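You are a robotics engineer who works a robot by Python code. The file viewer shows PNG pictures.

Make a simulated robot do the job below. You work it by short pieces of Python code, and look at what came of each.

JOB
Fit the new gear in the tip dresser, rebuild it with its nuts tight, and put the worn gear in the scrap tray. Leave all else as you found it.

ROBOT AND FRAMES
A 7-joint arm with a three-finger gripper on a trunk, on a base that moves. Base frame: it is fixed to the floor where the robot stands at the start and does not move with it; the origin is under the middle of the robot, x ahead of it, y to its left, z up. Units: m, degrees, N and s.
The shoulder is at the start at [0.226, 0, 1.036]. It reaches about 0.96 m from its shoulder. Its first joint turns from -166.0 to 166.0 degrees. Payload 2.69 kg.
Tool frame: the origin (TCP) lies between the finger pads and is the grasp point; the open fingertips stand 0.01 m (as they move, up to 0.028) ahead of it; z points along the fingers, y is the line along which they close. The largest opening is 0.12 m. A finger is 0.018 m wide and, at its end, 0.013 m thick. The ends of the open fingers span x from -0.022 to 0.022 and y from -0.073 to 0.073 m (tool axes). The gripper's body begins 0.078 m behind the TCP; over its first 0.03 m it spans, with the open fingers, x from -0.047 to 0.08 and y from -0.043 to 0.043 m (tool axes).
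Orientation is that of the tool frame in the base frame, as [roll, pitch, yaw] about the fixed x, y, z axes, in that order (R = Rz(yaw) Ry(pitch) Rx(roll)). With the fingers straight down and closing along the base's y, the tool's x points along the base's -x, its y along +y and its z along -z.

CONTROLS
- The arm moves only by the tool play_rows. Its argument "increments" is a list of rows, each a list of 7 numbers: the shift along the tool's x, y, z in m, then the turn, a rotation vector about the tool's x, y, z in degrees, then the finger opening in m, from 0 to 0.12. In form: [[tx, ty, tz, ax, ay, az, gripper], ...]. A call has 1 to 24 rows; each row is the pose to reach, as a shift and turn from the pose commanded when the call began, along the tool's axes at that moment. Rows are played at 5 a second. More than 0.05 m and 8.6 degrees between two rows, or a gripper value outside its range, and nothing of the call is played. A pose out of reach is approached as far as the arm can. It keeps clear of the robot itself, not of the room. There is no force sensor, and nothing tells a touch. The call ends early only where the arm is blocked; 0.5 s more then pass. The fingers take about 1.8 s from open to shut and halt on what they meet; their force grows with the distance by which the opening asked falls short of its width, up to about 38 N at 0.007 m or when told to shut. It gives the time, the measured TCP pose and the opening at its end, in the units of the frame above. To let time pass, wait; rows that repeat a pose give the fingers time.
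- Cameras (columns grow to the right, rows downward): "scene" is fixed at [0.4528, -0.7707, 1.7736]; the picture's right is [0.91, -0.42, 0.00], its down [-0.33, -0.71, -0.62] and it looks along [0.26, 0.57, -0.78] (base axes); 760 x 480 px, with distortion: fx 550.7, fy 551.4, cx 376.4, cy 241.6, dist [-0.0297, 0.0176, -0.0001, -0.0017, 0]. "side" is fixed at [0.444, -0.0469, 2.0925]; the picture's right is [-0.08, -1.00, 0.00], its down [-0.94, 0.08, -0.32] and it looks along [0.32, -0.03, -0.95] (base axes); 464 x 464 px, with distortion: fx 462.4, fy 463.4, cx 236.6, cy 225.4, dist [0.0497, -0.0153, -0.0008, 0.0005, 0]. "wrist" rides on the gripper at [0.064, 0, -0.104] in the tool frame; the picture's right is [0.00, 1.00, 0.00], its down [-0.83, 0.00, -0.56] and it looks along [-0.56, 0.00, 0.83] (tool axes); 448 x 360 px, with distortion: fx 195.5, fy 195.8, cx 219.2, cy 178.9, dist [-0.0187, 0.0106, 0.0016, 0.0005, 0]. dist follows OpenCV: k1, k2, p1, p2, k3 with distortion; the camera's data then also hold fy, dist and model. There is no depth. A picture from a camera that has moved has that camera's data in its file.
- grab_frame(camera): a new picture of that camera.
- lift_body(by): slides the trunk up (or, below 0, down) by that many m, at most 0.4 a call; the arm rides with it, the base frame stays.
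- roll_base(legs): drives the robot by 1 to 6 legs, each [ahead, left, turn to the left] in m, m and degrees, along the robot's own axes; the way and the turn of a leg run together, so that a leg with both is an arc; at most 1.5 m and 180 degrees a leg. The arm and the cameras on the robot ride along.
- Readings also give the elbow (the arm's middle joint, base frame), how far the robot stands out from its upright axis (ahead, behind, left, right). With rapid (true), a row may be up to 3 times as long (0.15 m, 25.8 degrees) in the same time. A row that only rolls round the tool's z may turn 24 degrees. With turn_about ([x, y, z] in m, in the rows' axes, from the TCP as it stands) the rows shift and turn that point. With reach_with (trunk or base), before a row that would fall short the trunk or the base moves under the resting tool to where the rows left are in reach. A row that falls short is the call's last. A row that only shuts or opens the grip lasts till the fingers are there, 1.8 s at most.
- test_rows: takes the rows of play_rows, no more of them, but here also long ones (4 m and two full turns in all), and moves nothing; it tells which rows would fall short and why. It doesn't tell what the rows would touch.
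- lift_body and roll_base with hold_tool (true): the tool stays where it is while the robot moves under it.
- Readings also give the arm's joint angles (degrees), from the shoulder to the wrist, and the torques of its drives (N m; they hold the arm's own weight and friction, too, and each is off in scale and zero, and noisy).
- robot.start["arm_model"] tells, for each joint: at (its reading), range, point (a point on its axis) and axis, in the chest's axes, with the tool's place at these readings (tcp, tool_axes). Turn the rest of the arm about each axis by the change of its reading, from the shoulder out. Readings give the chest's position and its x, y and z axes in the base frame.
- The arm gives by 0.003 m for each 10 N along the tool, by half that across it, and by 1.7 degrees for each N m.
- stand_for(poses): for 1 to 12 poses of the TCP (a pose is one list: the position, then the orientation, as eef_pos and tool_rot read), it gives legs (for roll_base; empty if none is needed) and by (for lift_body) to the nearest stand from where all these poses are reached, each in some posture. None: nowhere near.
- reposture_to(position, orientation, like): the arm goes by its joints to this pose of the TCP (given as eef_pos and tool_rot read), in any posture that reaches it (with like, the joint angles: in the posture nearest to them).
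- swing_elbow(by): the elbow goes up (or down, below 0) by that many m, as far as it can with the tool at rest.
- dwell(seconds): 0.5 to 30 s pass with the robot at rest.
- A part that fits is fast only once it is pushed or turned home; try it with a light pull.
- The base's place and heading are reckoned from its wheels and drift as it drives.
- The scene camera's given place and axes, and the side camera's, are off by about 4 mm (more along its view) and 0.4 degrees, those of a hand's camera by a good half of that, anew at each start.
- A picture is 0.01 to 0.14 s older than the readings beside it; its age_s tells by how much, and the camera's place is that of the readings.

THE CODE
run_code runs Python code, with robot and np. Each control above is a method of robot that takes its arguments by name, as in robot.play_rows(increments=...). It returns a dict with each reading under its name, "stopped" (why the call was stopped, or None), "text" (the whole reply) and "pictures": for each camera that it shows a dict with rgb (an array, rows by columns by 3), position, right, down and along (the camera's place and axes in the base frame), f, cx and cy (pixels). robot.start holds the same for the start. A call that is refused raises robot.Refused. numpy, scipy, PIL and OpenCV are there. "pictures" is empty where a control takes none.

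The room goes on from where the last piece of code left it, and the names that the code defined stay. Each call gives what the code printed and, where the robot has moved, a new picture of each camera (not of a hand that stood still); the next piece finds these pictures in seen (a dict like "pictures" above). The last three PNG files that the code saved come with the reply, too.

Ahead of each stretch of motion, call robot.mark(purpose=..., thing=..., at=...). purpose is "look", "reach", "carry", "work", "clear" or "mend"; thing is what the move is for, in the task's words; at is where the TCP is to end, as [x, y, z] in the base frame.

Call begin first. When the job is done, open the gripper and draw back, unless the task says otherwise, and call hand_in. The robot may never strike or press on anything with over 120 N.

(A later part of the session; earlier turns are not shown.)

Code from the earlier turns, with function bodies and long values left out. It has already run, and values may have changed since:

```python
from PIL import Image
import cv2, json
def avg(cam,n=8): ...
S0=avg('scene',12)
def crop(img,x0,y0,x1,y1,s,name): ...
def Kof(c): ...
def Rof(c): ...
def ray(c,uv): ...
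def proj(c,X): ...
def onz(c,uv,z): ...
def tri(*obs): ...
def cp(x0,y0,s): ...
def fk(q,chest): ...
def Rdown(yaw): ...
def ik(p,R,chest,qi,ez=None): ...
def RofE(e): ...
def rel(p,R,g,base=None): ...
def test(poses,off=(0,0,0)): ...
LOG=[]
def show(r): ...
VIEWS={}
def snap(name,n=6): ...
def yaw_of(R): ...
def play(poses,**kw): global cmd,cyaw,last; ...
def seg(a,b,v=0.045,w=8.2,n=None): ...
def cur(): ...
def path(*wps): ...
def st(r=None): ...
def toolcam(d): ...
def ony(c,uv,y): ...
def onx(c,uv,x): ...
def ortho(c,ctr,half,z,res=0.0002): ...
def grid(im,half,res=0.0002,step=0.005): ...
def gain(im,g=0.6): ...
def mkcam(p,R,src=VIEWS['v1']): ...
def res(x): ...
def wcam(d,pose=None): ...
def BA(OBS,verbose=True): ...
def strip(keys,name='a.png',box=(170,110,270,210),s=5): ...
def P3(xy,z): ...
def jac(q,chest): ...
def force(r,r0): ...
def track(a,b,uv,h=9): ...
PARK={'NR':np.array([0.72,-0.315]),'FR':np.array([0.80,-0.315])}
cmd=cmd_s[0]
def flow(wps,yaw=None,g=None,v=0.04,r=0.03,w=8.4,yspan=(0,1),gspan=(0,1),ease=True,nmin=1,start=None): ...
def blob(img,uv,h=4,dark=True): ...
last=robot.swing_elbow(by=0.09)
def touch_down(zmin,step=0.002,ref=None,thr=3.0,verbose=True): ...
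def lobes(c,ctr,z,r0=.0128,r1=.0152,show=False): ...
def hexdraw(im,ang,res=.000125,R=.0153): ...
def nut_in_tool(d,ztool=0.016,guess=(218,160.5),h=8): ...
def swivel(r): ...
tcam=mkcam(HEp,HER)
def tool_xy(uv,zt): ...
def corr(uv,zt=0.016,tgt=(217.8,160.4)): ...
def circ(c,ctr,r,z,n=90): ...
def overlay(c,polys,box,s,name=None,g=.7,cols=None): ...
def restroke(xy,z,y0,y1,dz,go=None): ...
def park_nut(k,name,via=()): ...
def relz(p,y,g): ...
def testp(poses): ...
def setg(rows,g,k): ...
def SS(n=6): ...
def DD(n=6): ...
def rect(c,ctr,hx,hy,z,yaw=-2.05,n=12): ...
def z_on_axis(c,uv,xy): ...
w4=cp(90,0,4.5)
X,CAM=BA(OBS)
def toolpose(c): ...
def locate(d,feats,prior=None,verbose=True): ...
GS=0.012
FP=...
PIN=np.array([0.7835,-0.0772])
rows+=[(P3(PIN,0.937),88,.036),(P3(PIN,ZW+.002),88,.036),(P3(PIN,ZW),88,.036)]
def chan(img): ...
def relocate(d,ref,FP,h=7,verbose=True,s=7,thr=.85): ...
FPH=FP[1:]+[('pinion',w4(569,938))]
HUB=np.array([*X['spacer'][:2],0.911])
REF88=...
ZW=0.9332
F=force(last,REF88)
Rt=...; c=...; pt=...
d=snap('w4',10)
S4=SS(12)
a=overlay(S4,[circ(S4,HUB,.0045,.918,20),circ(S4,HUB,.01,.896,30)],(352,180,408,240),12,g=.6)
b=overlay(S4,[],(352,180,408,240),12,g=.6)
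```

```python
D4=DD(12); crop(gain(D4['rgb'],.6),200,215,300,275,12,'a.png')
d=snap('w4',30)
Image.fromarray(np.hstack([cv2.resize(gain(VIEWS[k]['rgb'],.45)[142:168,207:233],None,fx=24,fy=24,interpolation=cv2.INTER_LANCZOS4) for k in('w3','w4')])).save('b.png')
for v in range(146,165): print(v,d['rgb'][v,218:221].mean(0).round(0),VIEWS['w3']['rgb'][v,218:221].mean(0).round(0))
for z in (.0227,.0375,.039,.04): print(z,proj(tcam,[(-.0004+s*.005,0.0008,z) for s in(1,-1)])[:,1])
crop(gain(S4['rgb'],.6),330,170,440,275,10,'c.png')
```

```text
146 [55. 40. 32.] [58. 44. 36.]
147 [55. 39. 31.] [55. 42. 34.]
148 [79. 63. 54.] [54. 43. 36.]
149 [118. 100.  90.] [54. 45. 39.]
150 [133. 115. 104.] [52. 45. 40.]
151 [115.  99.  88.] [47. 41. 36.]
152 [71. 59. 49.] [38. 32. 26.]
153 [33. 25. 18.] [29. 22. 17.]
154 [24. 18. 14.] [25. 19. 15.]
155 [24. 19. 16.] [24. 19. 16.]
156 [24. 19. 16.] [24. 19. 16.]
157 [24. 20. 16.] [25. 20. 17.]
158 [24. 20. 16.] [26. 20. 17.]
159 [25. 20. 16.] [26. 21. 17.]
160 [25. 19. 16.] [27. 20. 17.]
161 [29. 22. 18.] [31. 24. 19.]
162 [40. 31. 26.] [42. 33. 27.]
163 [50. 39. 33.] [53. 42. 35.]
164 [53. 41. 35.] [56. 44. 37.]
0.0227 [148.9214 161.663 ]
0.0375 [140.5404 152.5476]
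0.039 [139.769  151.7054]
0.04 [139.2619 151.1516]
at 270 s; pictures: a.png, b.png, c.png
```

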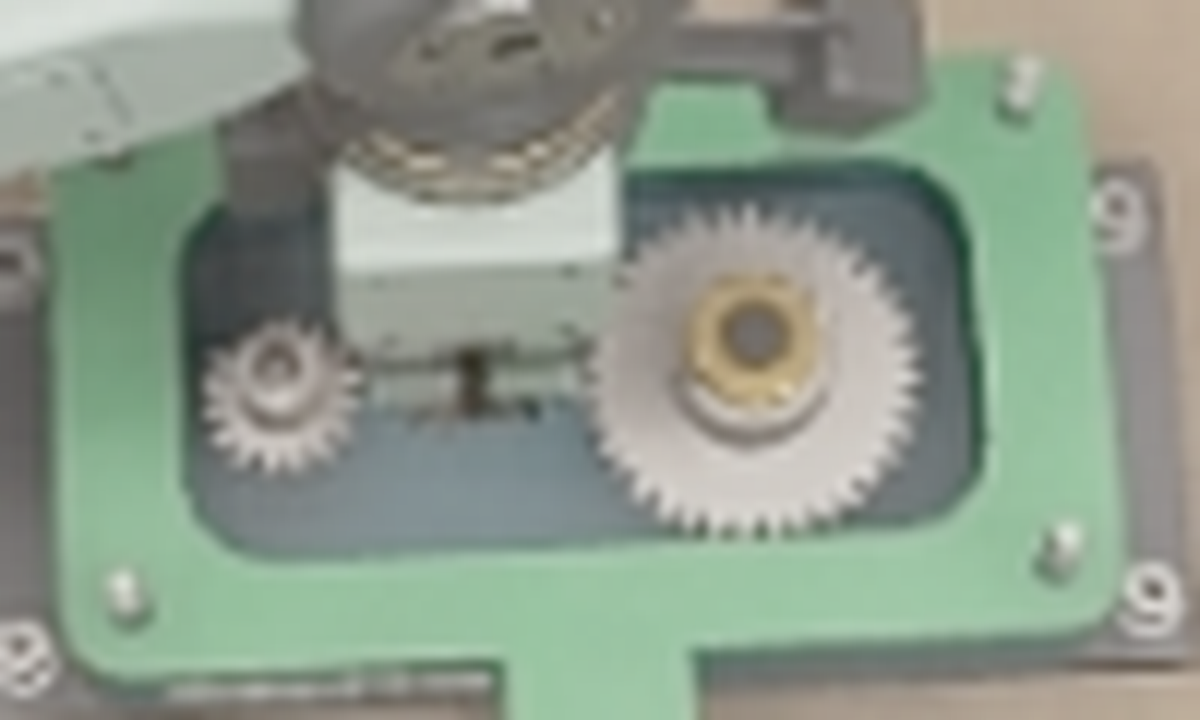

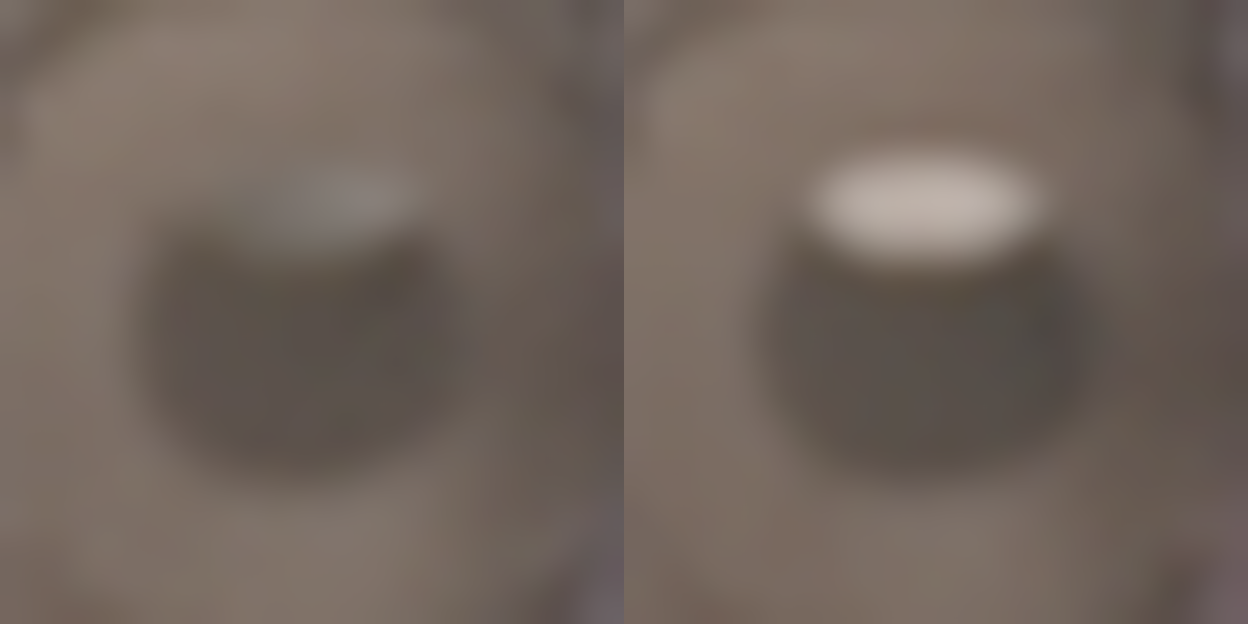

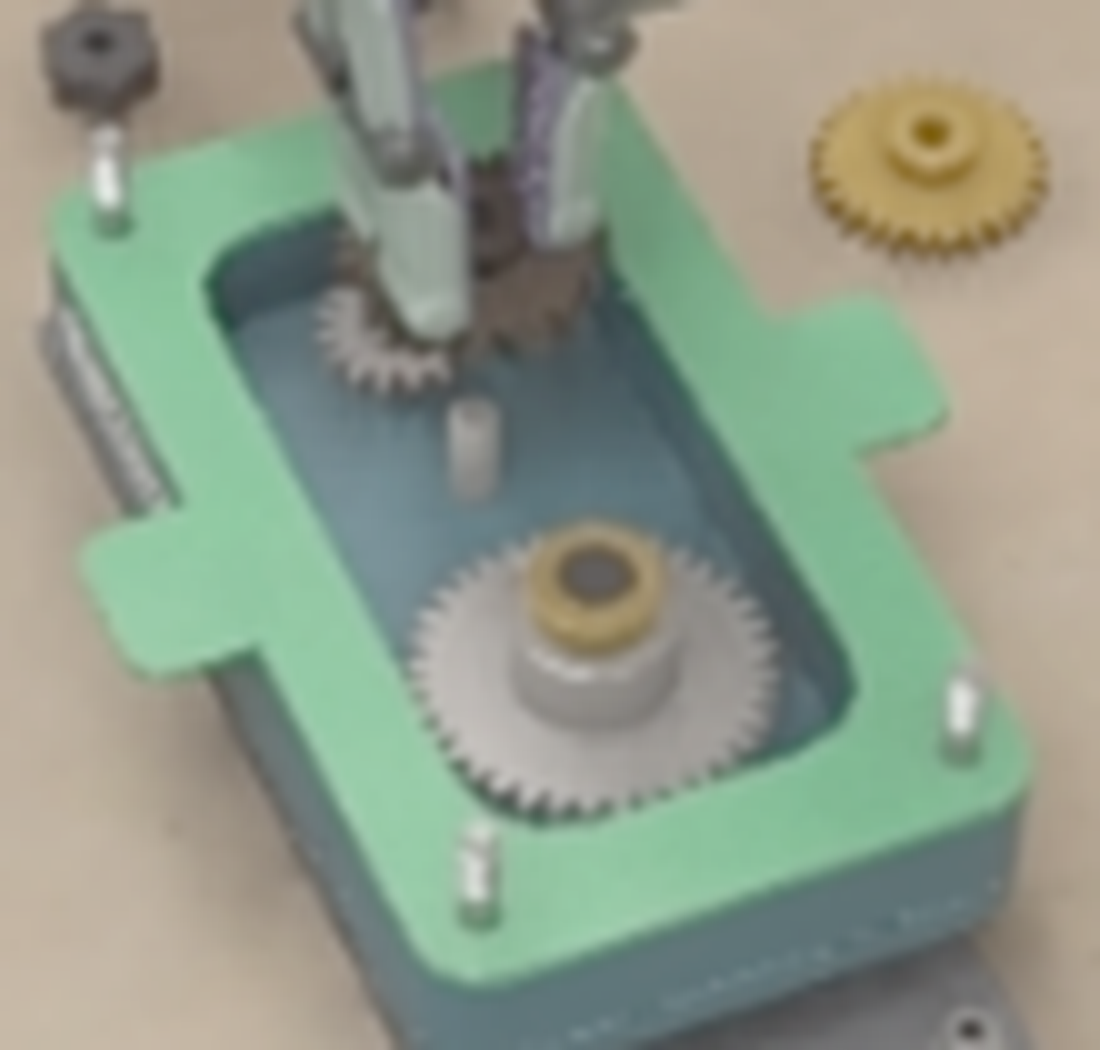

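```python
robot.mark(purpose='mend',thing='washer clinging under the worn gear',at=[0.7821,-0.0789,0.934])
TG=toolpose(CAM['w1'])[0]; print(TG)
PINC=np.array([0.7841,-0.0776])
play(seg(cur(),(P3(PINC,0.966),88,GS),n=3)+[(P3(PINC,0.961),88,GS),(P3(PINC,0.9595),88,GS)]); st(); d=snap('w5',10); REF=last
FP0=[('cutter',w4(570,241)),('tabFR',w4(122,382)),('tabFL',w4(188,636)),('tabNR',w4(1015,390)),('tabNL',w4(948,645))]
c,pt,Rt=relocate(d,VIEWS['sp0'],FP0)
GIN=toolpose(CAM['w1'])[1].T@(np.array([*HUB[:2],0.8947])-TG); print('bore foot in tool',GIN,'world',pt+Rt@GIN,'pin',HUB[:2])
crop(gain(SS()['rgb'],.6),350,180,410,240,16,'b.png')
```

```text
[ 0.7821 -0.0789  0.9337]
t 271.6 pos [0.7824, -0.0796, 0.9603] err mm [-1.7 -2.   0.8] yaw 88 rot err [-0.  -0.1  0.3] g 0.0205 q7 8.4 tau [-0.39, 14.02, -9.08, -3.07, -0.07, 0.05, -0.04]
5 of 5 features
tool at [ 0.7825 -0.0798  0.9597] minus cmd (mm) [-1.6 -2.2  0.2] rot [-0.04 -0.11  0.1 ] rms 0.55
bore foot in tool [-0.0005  0.0006  0.039 ] world [ 0.782  -0.0793  0.9207] pin [ 0.7817 -0.0785]
at 272 s; pictures: scene, wrist, side, b.png
```

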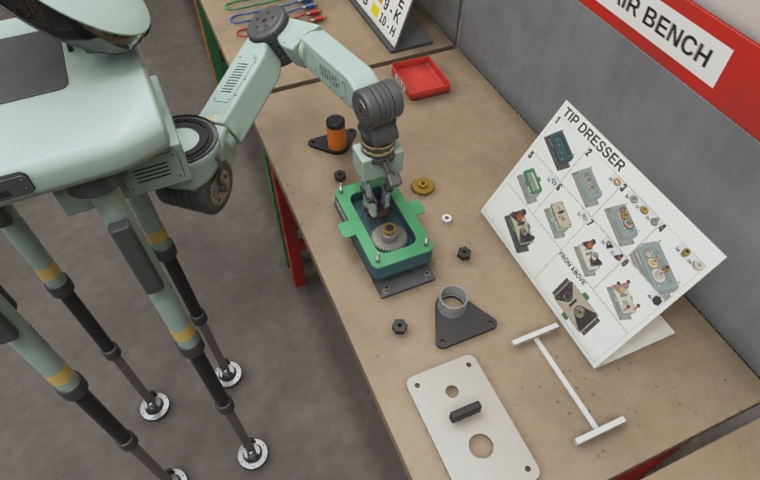

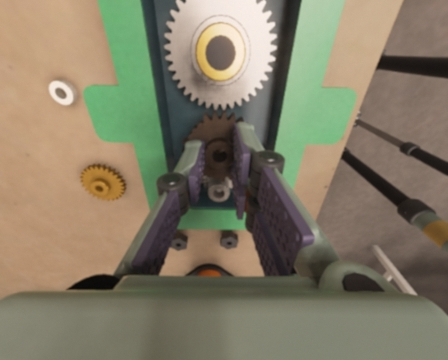

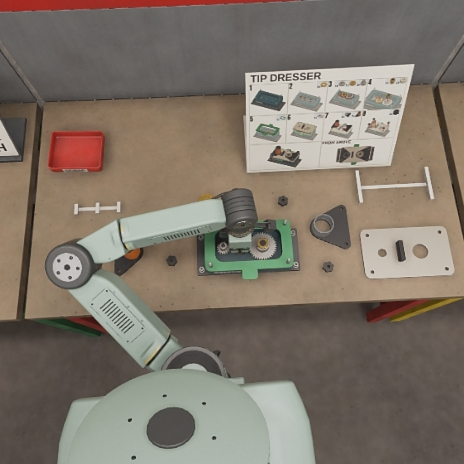

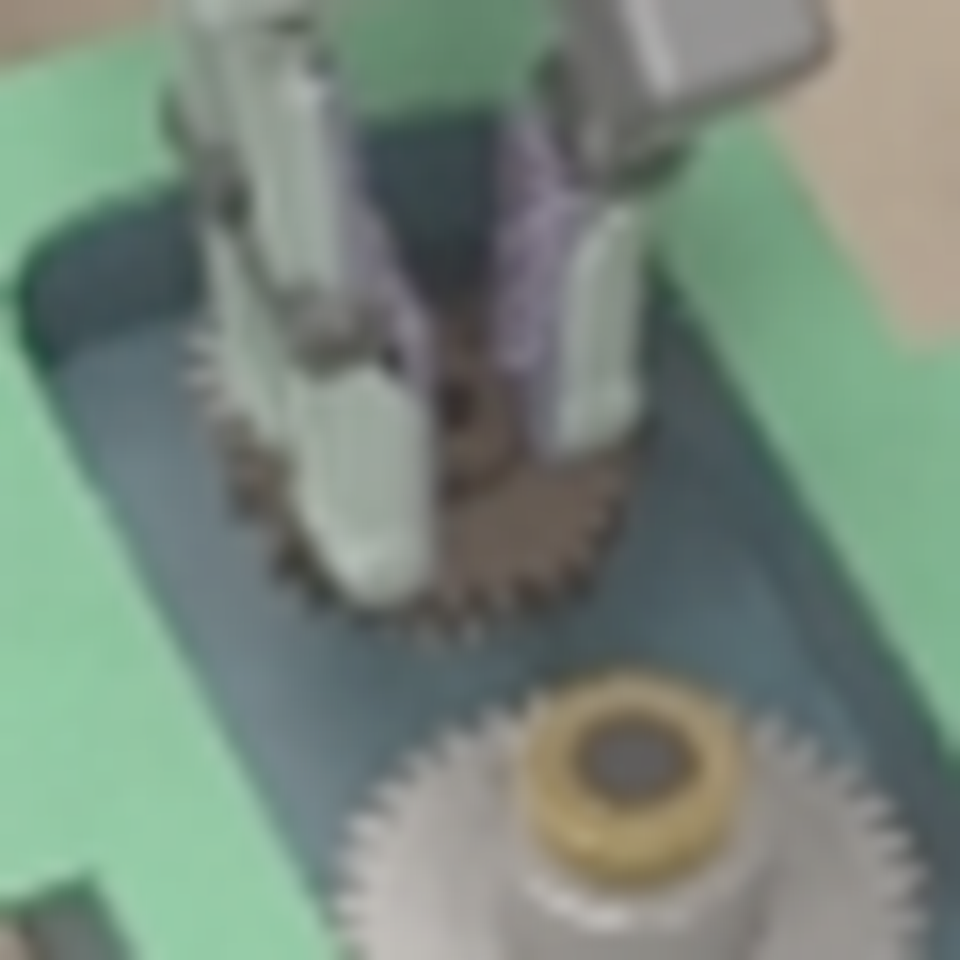

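```python
PINC=PINC+[-0.0003,0.0008]
play([(P3(PINC,0.9585),88,GS)]); d=snap('w6'); c,pt,Rt=relocate(d,VIEWS['sp0'],FP0); print('foot',pt+Rt@GIN); REF=last
for z in (0.9555,0.9525):
    play([(P3(PINC,z),88,GS)]); F=force(last,REF); d=snap('w7'); c,pt,Rt=relocate(d,VIEWS['sp0'],FP0); print(z,'F',F,'foot',pt+Rt@GIN)
    if F[2]<-4: break
strip(['w6','w7'],box=(190,130,250,180),s=10)
```

```text
5 of 5 features
tool at [ 0.7827 -0.0789  0.9594] minus cmd (mm) [-1.1 -2.1  0.9] rot [-0.02 -0.18  0.16] rms 0.61
foot [ 0.7823 -0.0784  0.9204]
5 of 5 features
tool at [ 0.7828 -0.0789  0.9557] minus cmd (mm) [-1.  -2.1  0.2] rot [ 0.01 -0.21  0.09] rms 0.74
0.9555 F [-0.1 -0.8  0.4] foot [ 0.7824 -0.0784  0.9167]
5 of 5 features
tool at [ 0.7827 -0.079   0.9531] minus cmd (mm) [-1.1 -2.2  0.6] rot [ 0.01 -0.27  0.07] rms 0.8
0.9525 F [-0.3 -0.6 -0.6] foot [ 0.7824 -0.0785  0.9141]
at 273 s; pictures: scene, wrist, side, a.png
```

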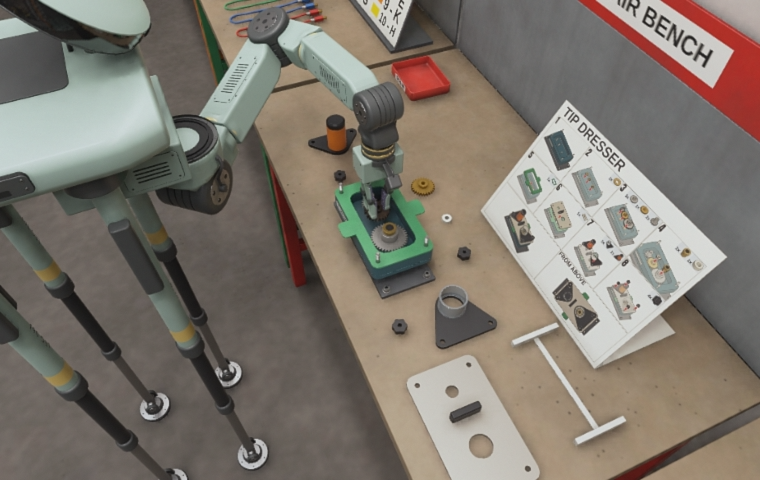

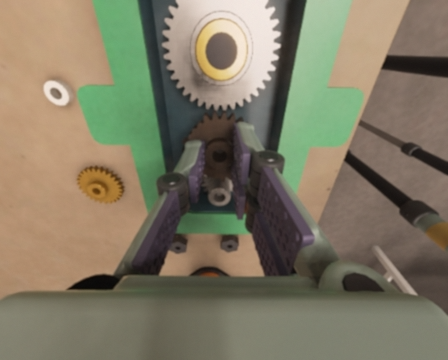

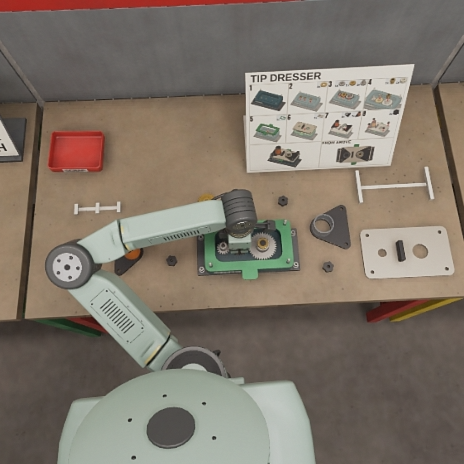

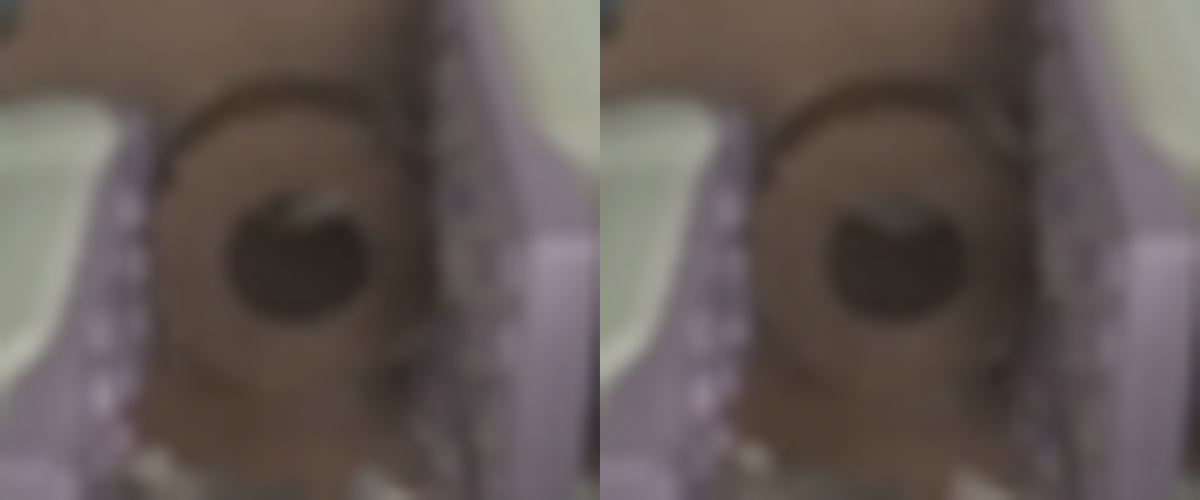

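```python
PINC=PINC+[-0.0004,0]
play(seg(cur(),(P3(PINC,0.936),88,GS),n=3)+[(P3(PINC,0.9335),88,GS)]); st(); print(force(last,REF))
play([(P3(PINC,0.9295),88,GS)]); st(); print(force(last,REF)); snap('w8')
play(seg(cur(),(P3(PINC,0.9295),118,GS),n=3)+seg((P3(PINC,0.9295),118,GS),(P3(PINC,0.9295),88,GS),n=3)); st(); print(force(last,REF)); snap('w9')
play(seg(cur(),(P3(PINC,0.9565),88,GS),n=6)); st(); print(force(last,REF)); d=snap('w10',20); c,pt,Rt=relocate(d,VIEWS['sp0'],FP0)
S5=SS(12)
a=overlay(S5,[circ(S5,HUB,.01,.896,30)],(352,180,408,240),12,g=.6); b=overlay(S5,[],(352,180,408,240),12,g=.6)
Image.fromarray(np.hstack([a,b])).save('a.png')
strip(['w8','w9','w10'],'b.png',box=(180,105,260,195),s=6)
```

```text
t 274.1 pos [0.7816, -0.0786, 0.9334] err mm [-1.8 -1.8 -0.1] yaw 88 rot err [-0.  -0.   0.3] g 0.0205 q7 7.9 tau [-0.14, 13.48, -8.62, -2.75, -0.07, -0.09, -0.16]
[-0.6 -0.4 -1.5]
t 274.5 pos [0.7816, -0.0786, 0.9333] err mm [-1.8 -1.8  3.8] yaw 88 rot err [-0.1 -0.1  0.4] g 0.0205 q7 8.0 tau [0.06, 11.92, -5.28, -1.8, 0.06, -0.23, -0.13]
[  0.2  -1.  -12.3]
t 276.1 pos [0.7815, -0.0788, 0.9333] err mm [-1.9 -2.   3.8] yaw 88.0 rot err [-0.1 -0.1  0.5] g 0.0205 q7 7.8 tau [0.38, 12.02, -6.15, -2.42, 0.02, -0.05, -0.04]
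[ 0.2 -0.6 -9. ]
t 277.6 pos [0.7815, -0.077, 0.958] err mm [-1.9 -0.2  1.5] yaw 88.0 rot err [-0.1 -0.1  0.2] g 0.0205 q7 8.4 tau [0.07, 14.14, -8.89, -3.54, -0.18, 0.1, -0.08]
[-0.7  0.2  1.4]
5 of 5 features
tool at [ 0.7813 -0.0784  0.9578] minus cmd (mm) [-2.1 -1.6  1.3] rot [-0.03 -0.18  0.16] rms 0.67
at 278 s; pictures: scene, wrist, side, a.png, b.png
```

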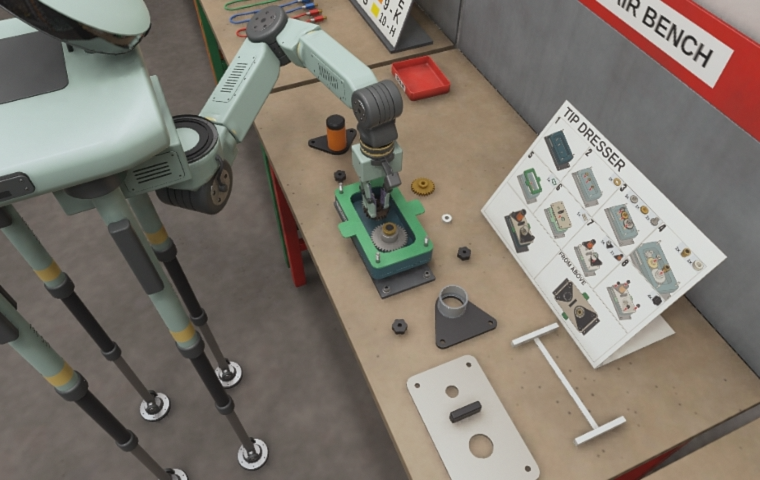

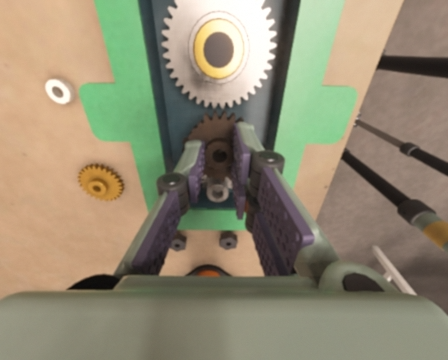

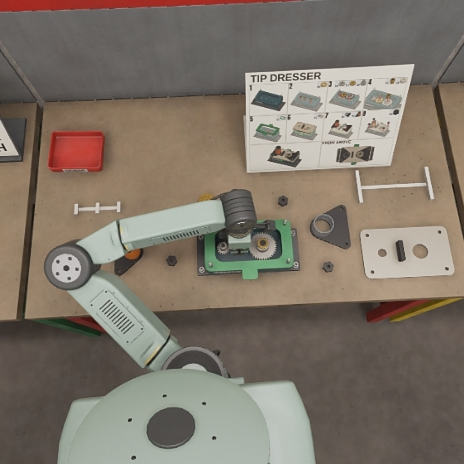

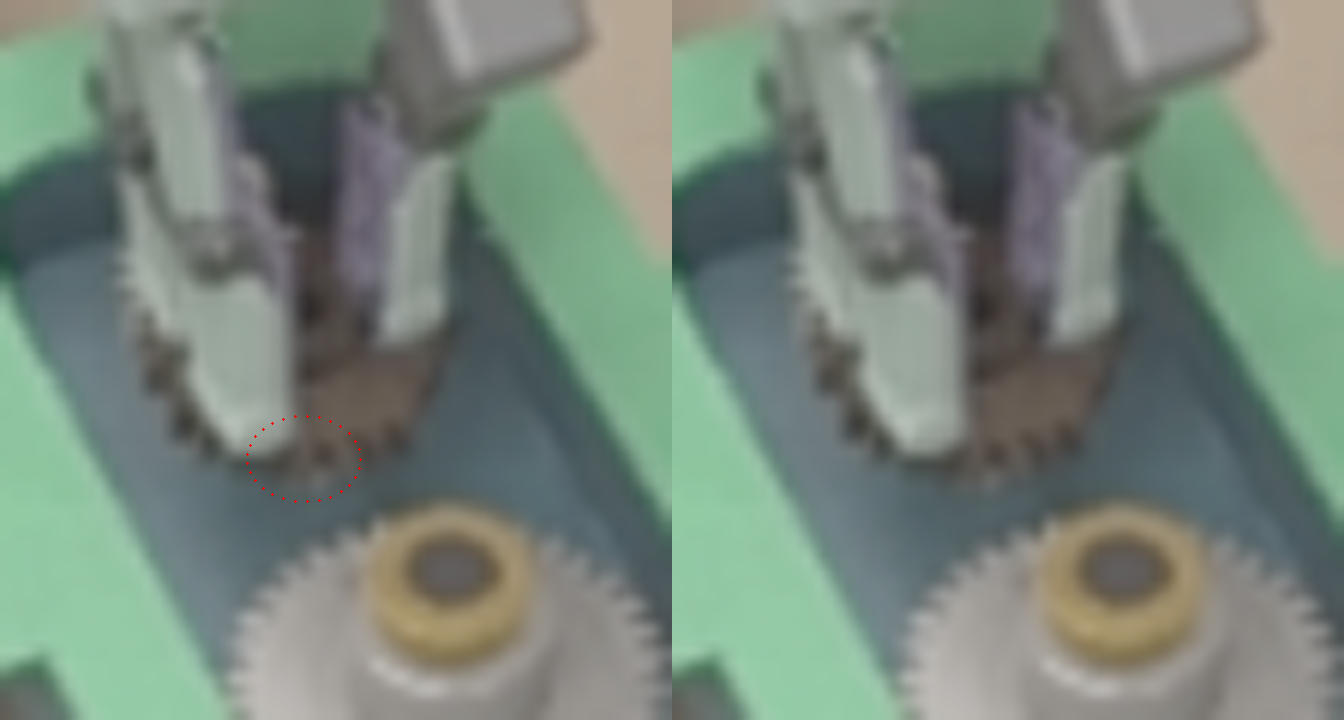

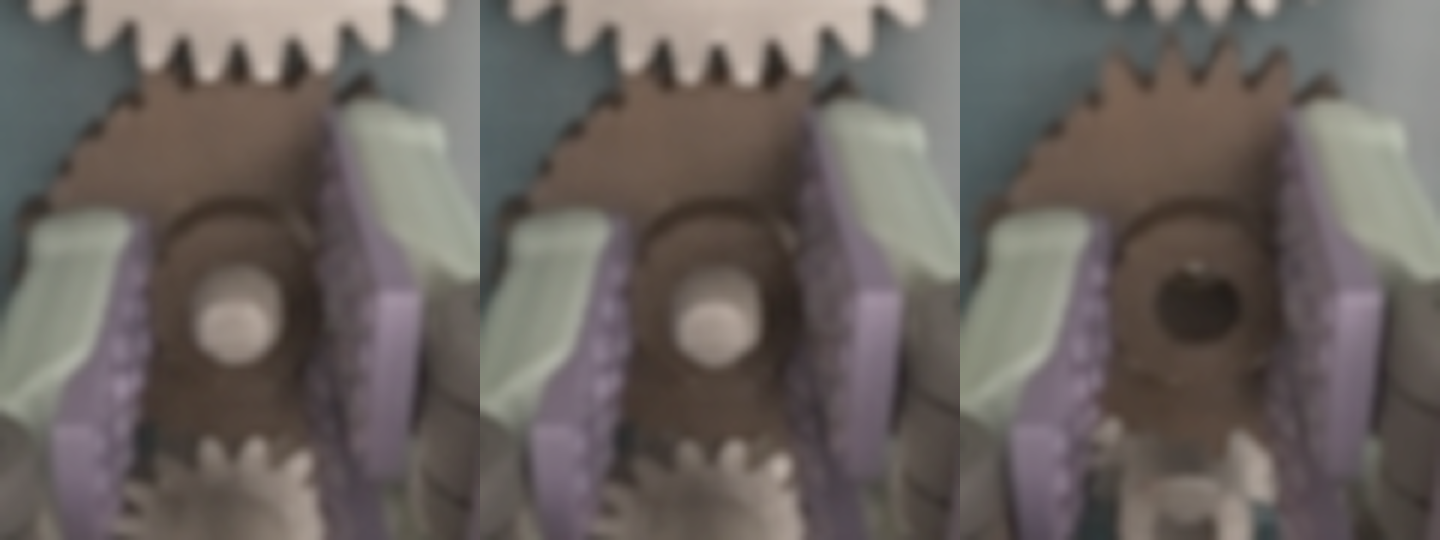

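```python
def where(name='tmp',ref='sp0',FPx=None):
    d=snap(name,8); c,pt,Rt=relocate(d,VIEWS[ref],FPx or FP0,verbose=False); CAM[name]=c; return pt,Rt
play([(P3(PINC,0.9548),88,GS)]); 
last=robot.dwell(seconds=4); REF=last
pt,Rt=where('w11'); print(pt,'foot',pt+Rt@GIN); S6=SS(10)
play([(P3(PINC+[.001,0],0.9548),88,GS),(P3(PINC+[.002,0],0.9548),88,GS)]); pt,Rt=where('w12'); print(pt,'foot',pt+Rt@GIN,force(last,REF)); S7=SS(10)
Image.fromarray(np.hstack([overlay(S_,[],(352,180,408,240),12,g=.6) for S_ in(S6,S7)])).save('a.png')
Image.fromarray(np.hstack([cv2.resize(gain(VIEWS[k]['rgb'],.45)[138:172,203:237],None,fx=14,fy=14,interpolation=cv2.INTER_LANCZOS4) for k in('w10','w11','w12')])).save('b.png')
```

```text
[ 0.7821 -0.0789  0.9554] foot [ 0.7817 -0.0784  0.9164]
[ 0.7829 -0.0793  0.9559] foot [ 0.7825 -0.0787  0.9169] [0.6 0.2 1.9]
at 283 s; pictures: scene, wrist, side, a.png, b.png
```

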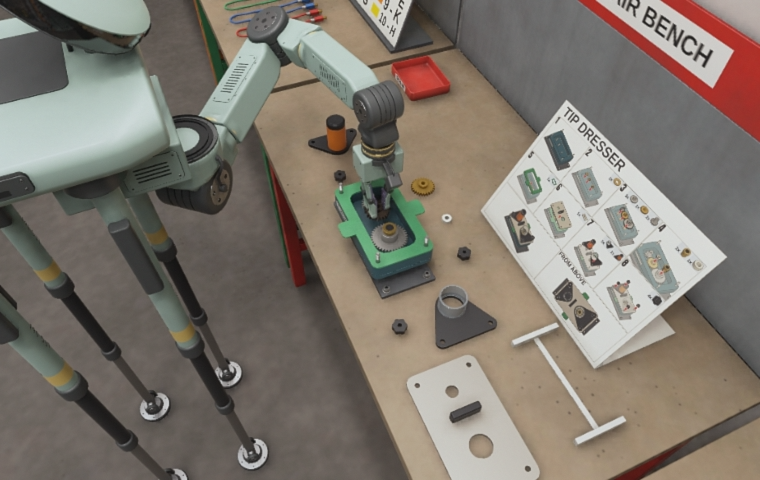

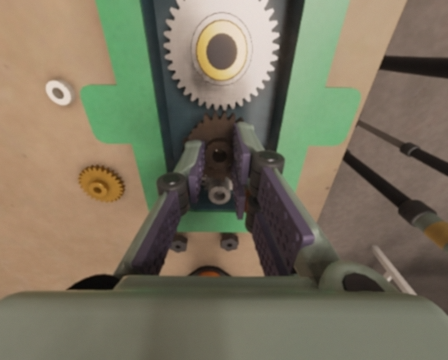

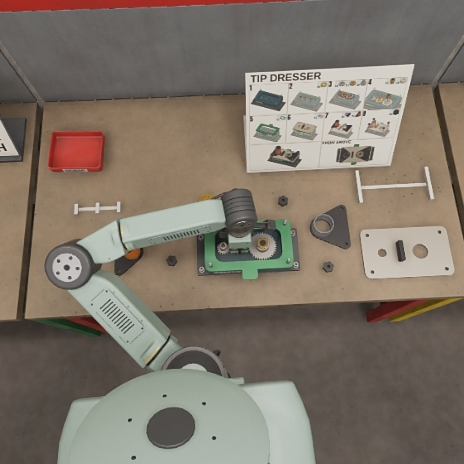

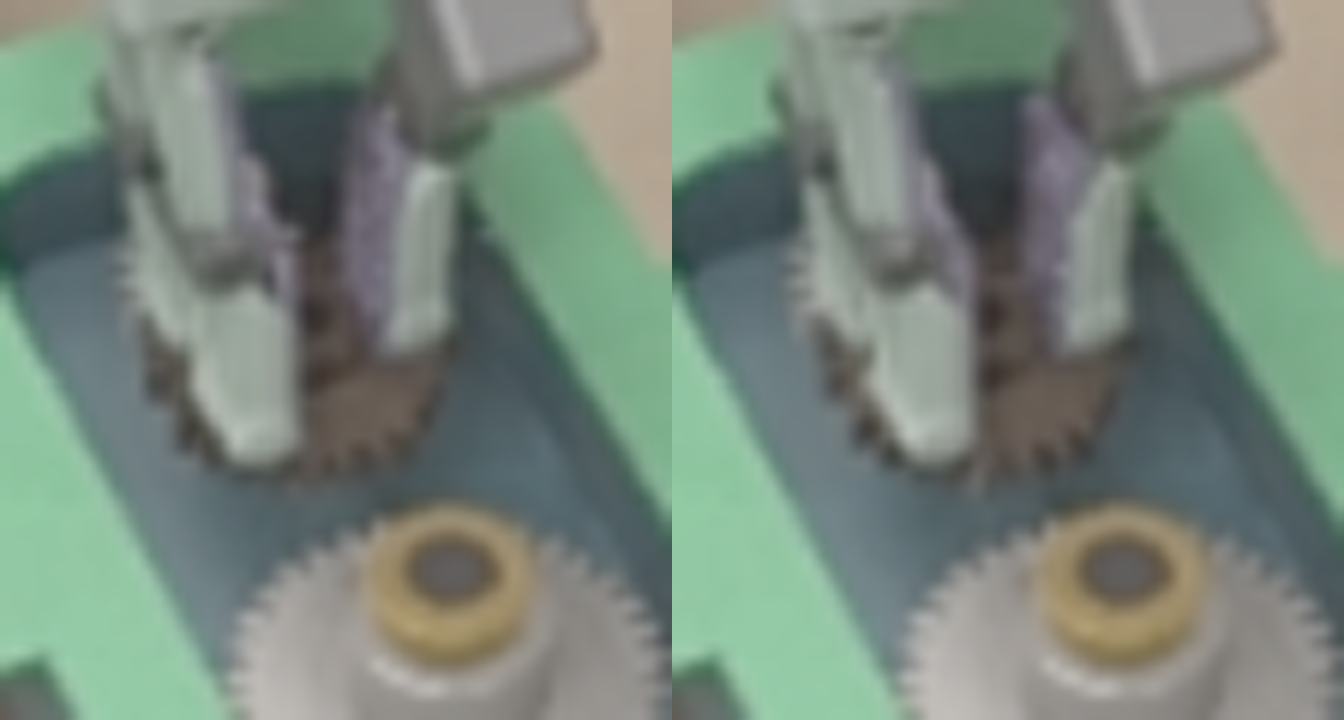

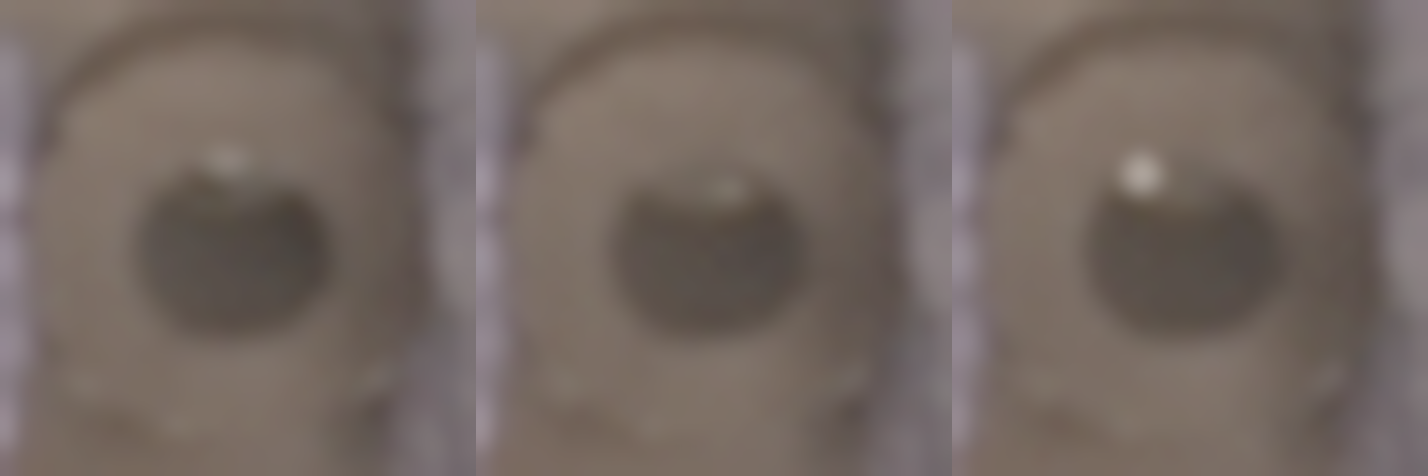

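```python
play([(P3(PINC+[.003,0],0.9544),88,GS),(P3(PINC+[.004,0],0.9543),88,GS)]); pt,Rt=where('w13'); print(pt,'foot',pt+Rt@GIN,force(last,REF),last['joint torques']); S8=SS(10)
Image.fromarray(np.hstack([overlay(S_,[],(352,180,408,240),12,g=.6) for S_ in(S7,S8)])).save('a.png')
Image.fromarray(np.hstack([cv2.resize(gain(VIEWS[k]['rgb'],.45)[138:172,203:237],None,fx=14,fy=14,interpolation=cv2.INTER_LANCZOS4) for k in('w11','w12','w13')])).save('b.png')
```

```text
[ 0.7832 -0.0792  0.9557] foot [ 0.7827 -0.0787  0.9167] [ 6.7 -0.6 -1.3] [-0.25, 14.07, -8.61, -5.08, 1.53, -0.37, -0.03]
at 283 s; pictures: scene, wrist, side, a.png, b.png
```

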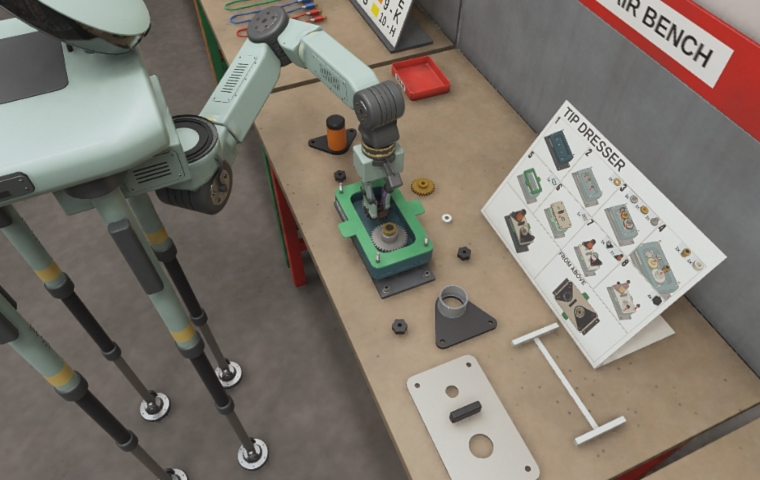

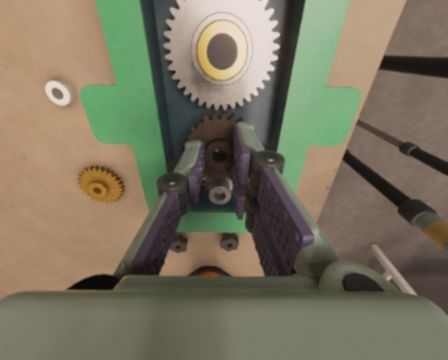

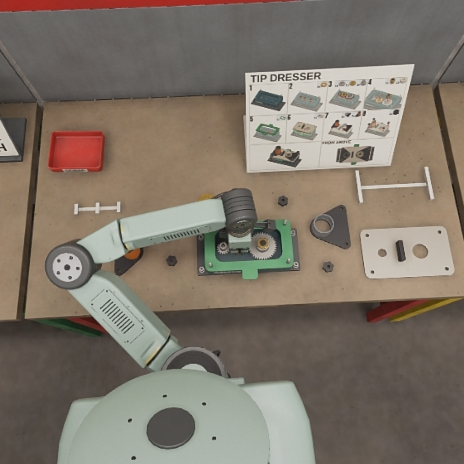

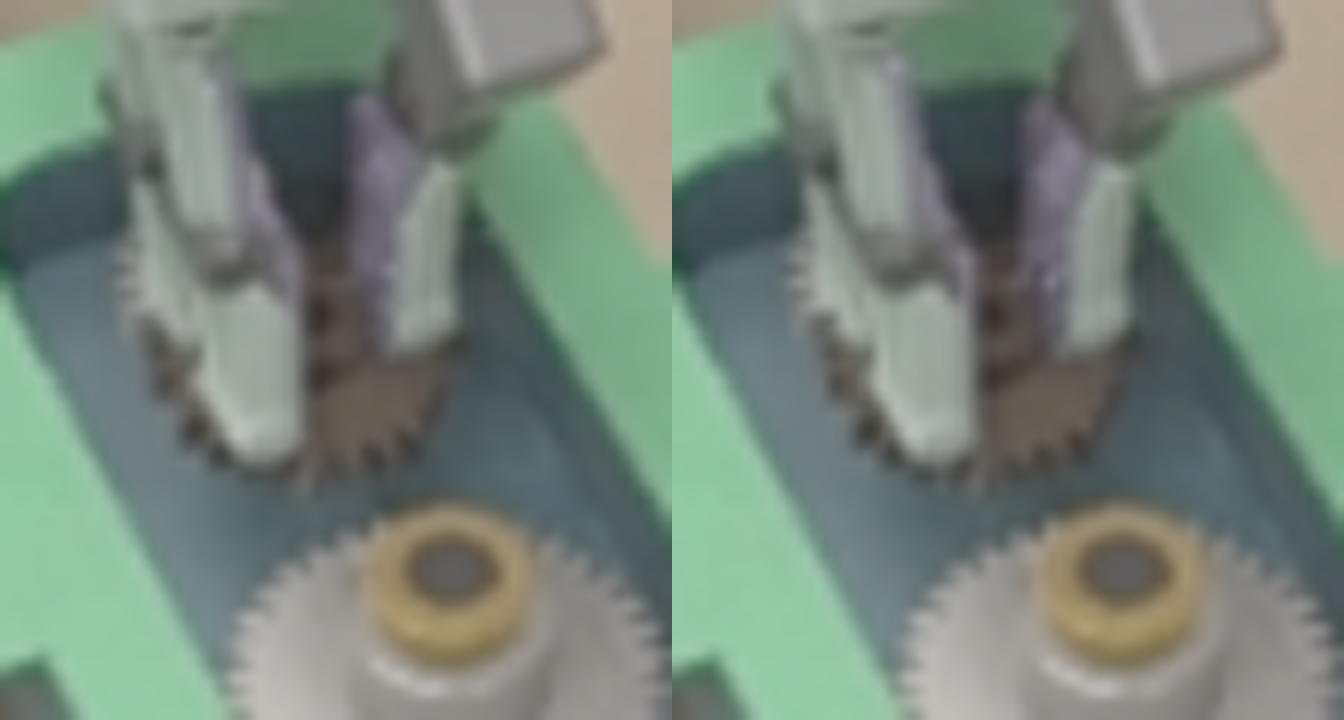

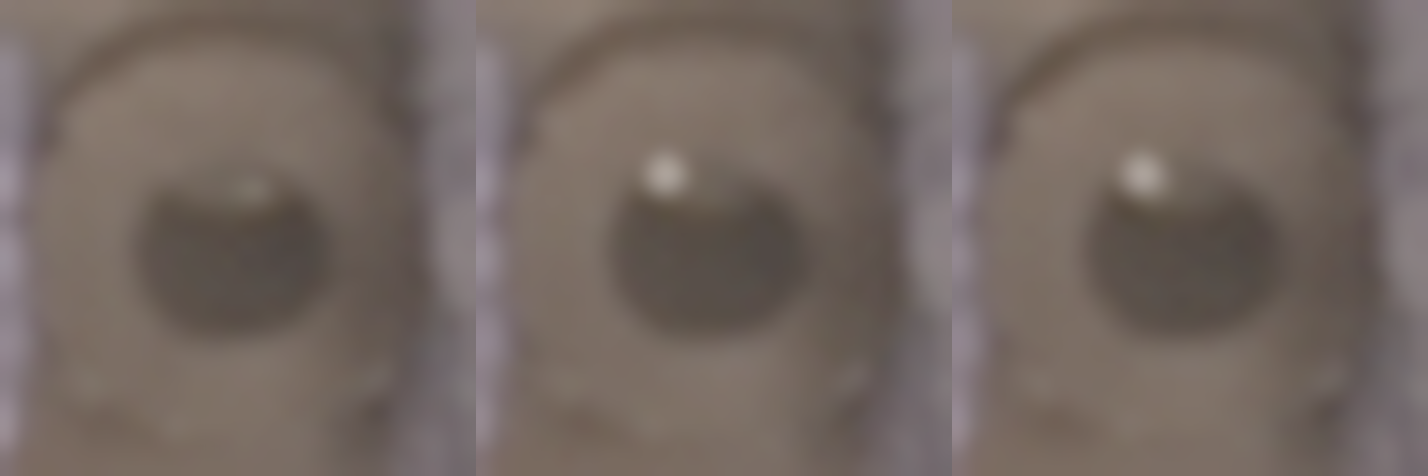

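```python
def strip_try(z,dx=0.004,name='w14'):
    play([(P3(PINC+[.0015,0],cmd[0][2]),88,GS),(P3(PINC+[.0015,0],z),88,GS),(P3(PINC+[.003,0],z),88,GS),(P3(PINC+[dx,0],z),88,GS)])
    pt,Rt=where(name); F=force(last,REF); print(z,pt,'foot',pt+Rt@GIN,F); return pt,F
pt,F=strip_try(0.9552); S9=SS(10)
Image.fromarray(np.hstack([overlay(S_,[],(352,180,408,240),12,g=.6) for S_ in(S8,S9)])).save('a.png')
Image.fromarray(np.hstack([cv2.resize(gain(VIEWS[k]['rgb'],.45)[138:172,203:237],None,fx=14,fy=14,interpolation=cv2.INTER_LANCZOS4) for k in('w11','w13','w14')])).save('b.png')
```

```text
0.9552 [ 0.7832 -0.0788  0.956 ] foot [ 0.7827 -0.0783  0.917 ] [7.7 2.9 0.2]
at 284 s; pictures: scene, wrist, side, a.png, b.png
```

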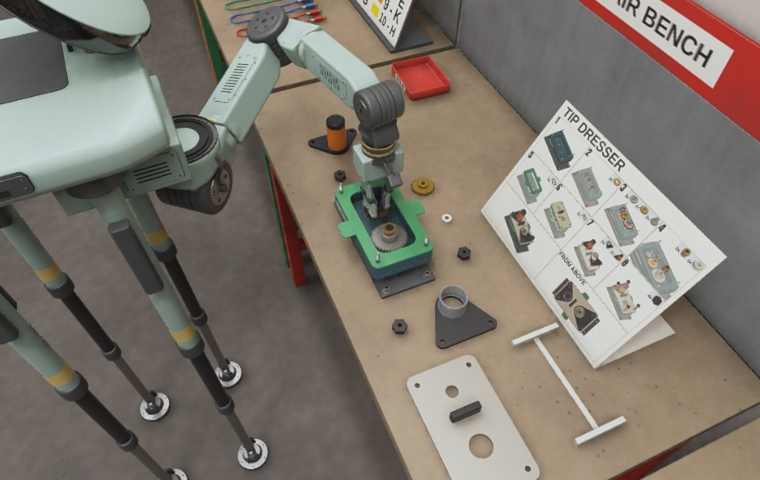

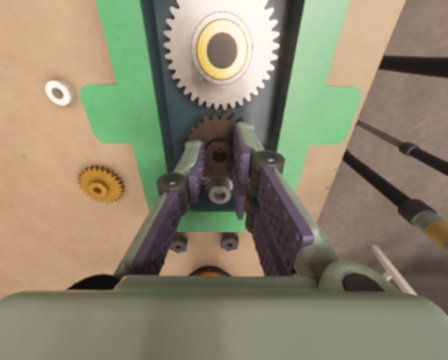

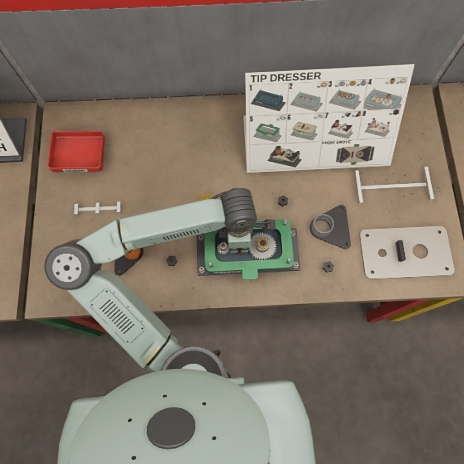

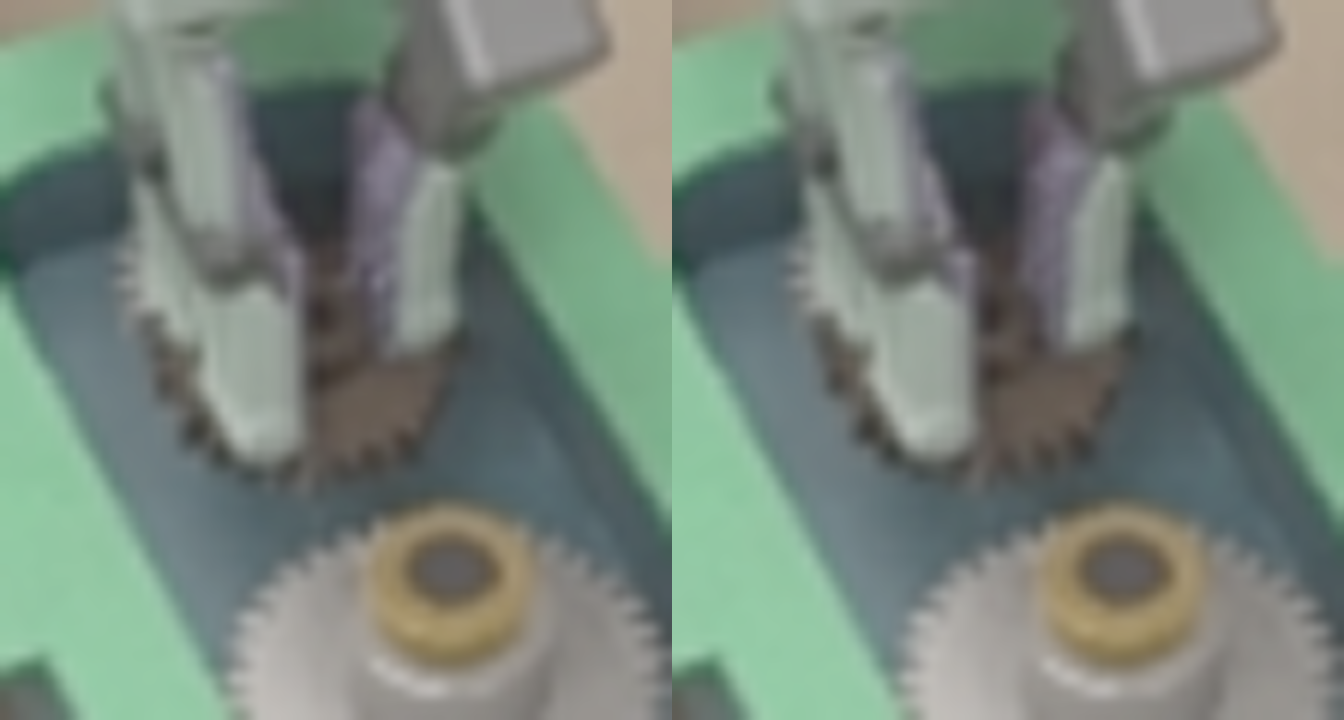

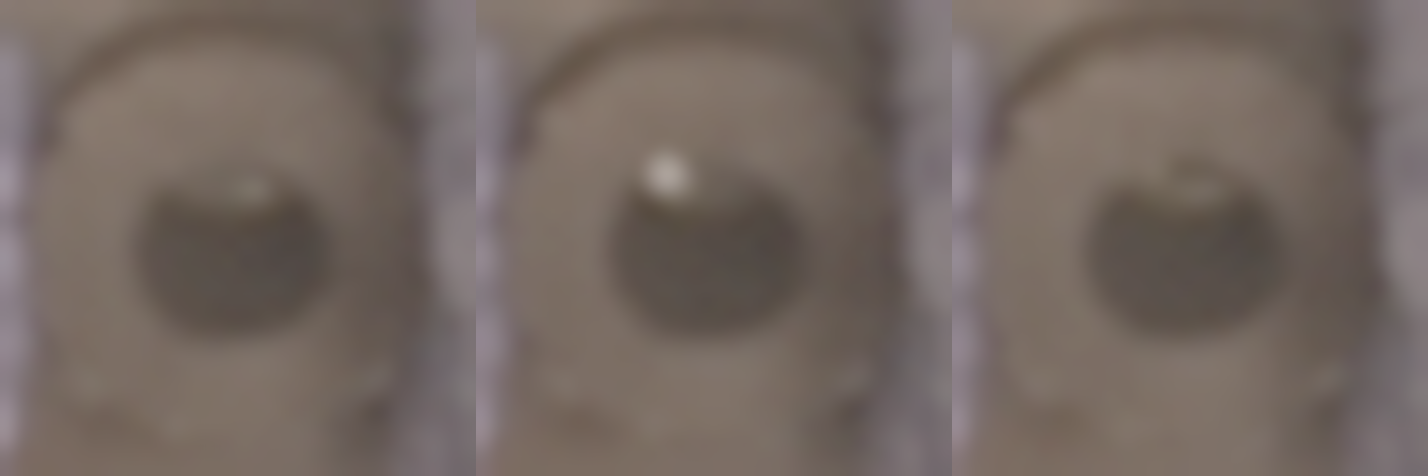

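```python
for i,z in enumerate((0.9560,0.9566)):
    pt,F=strip_try(z,name='w15')
    if F[0]<3.5: break
S9=SS(10)
Image.fromarray(np.hstack([overlay(S_,[],(352,180,408,240),12,g=.6) for S_ in(S8,S9)])).save('a.png')
Image.fromarray(np.hstack([cv2.resize(gain(VIEWS[k]['rgb'],.45)[138:172,203:237],None,fx=14,fy=14,interpolation=cv2.INTER_LANCZOS4) for k in('w11','w14','w15')])).save('b.png')
```

```text
0.956 [ 0.7852 -0.0786  0.9569] foot [ 0.7847 -0.0781  0.9179] [ 1.7 -0.2 -1.4]
at 285 s; pictures: scene, wrist, side, a.png, b.png
```

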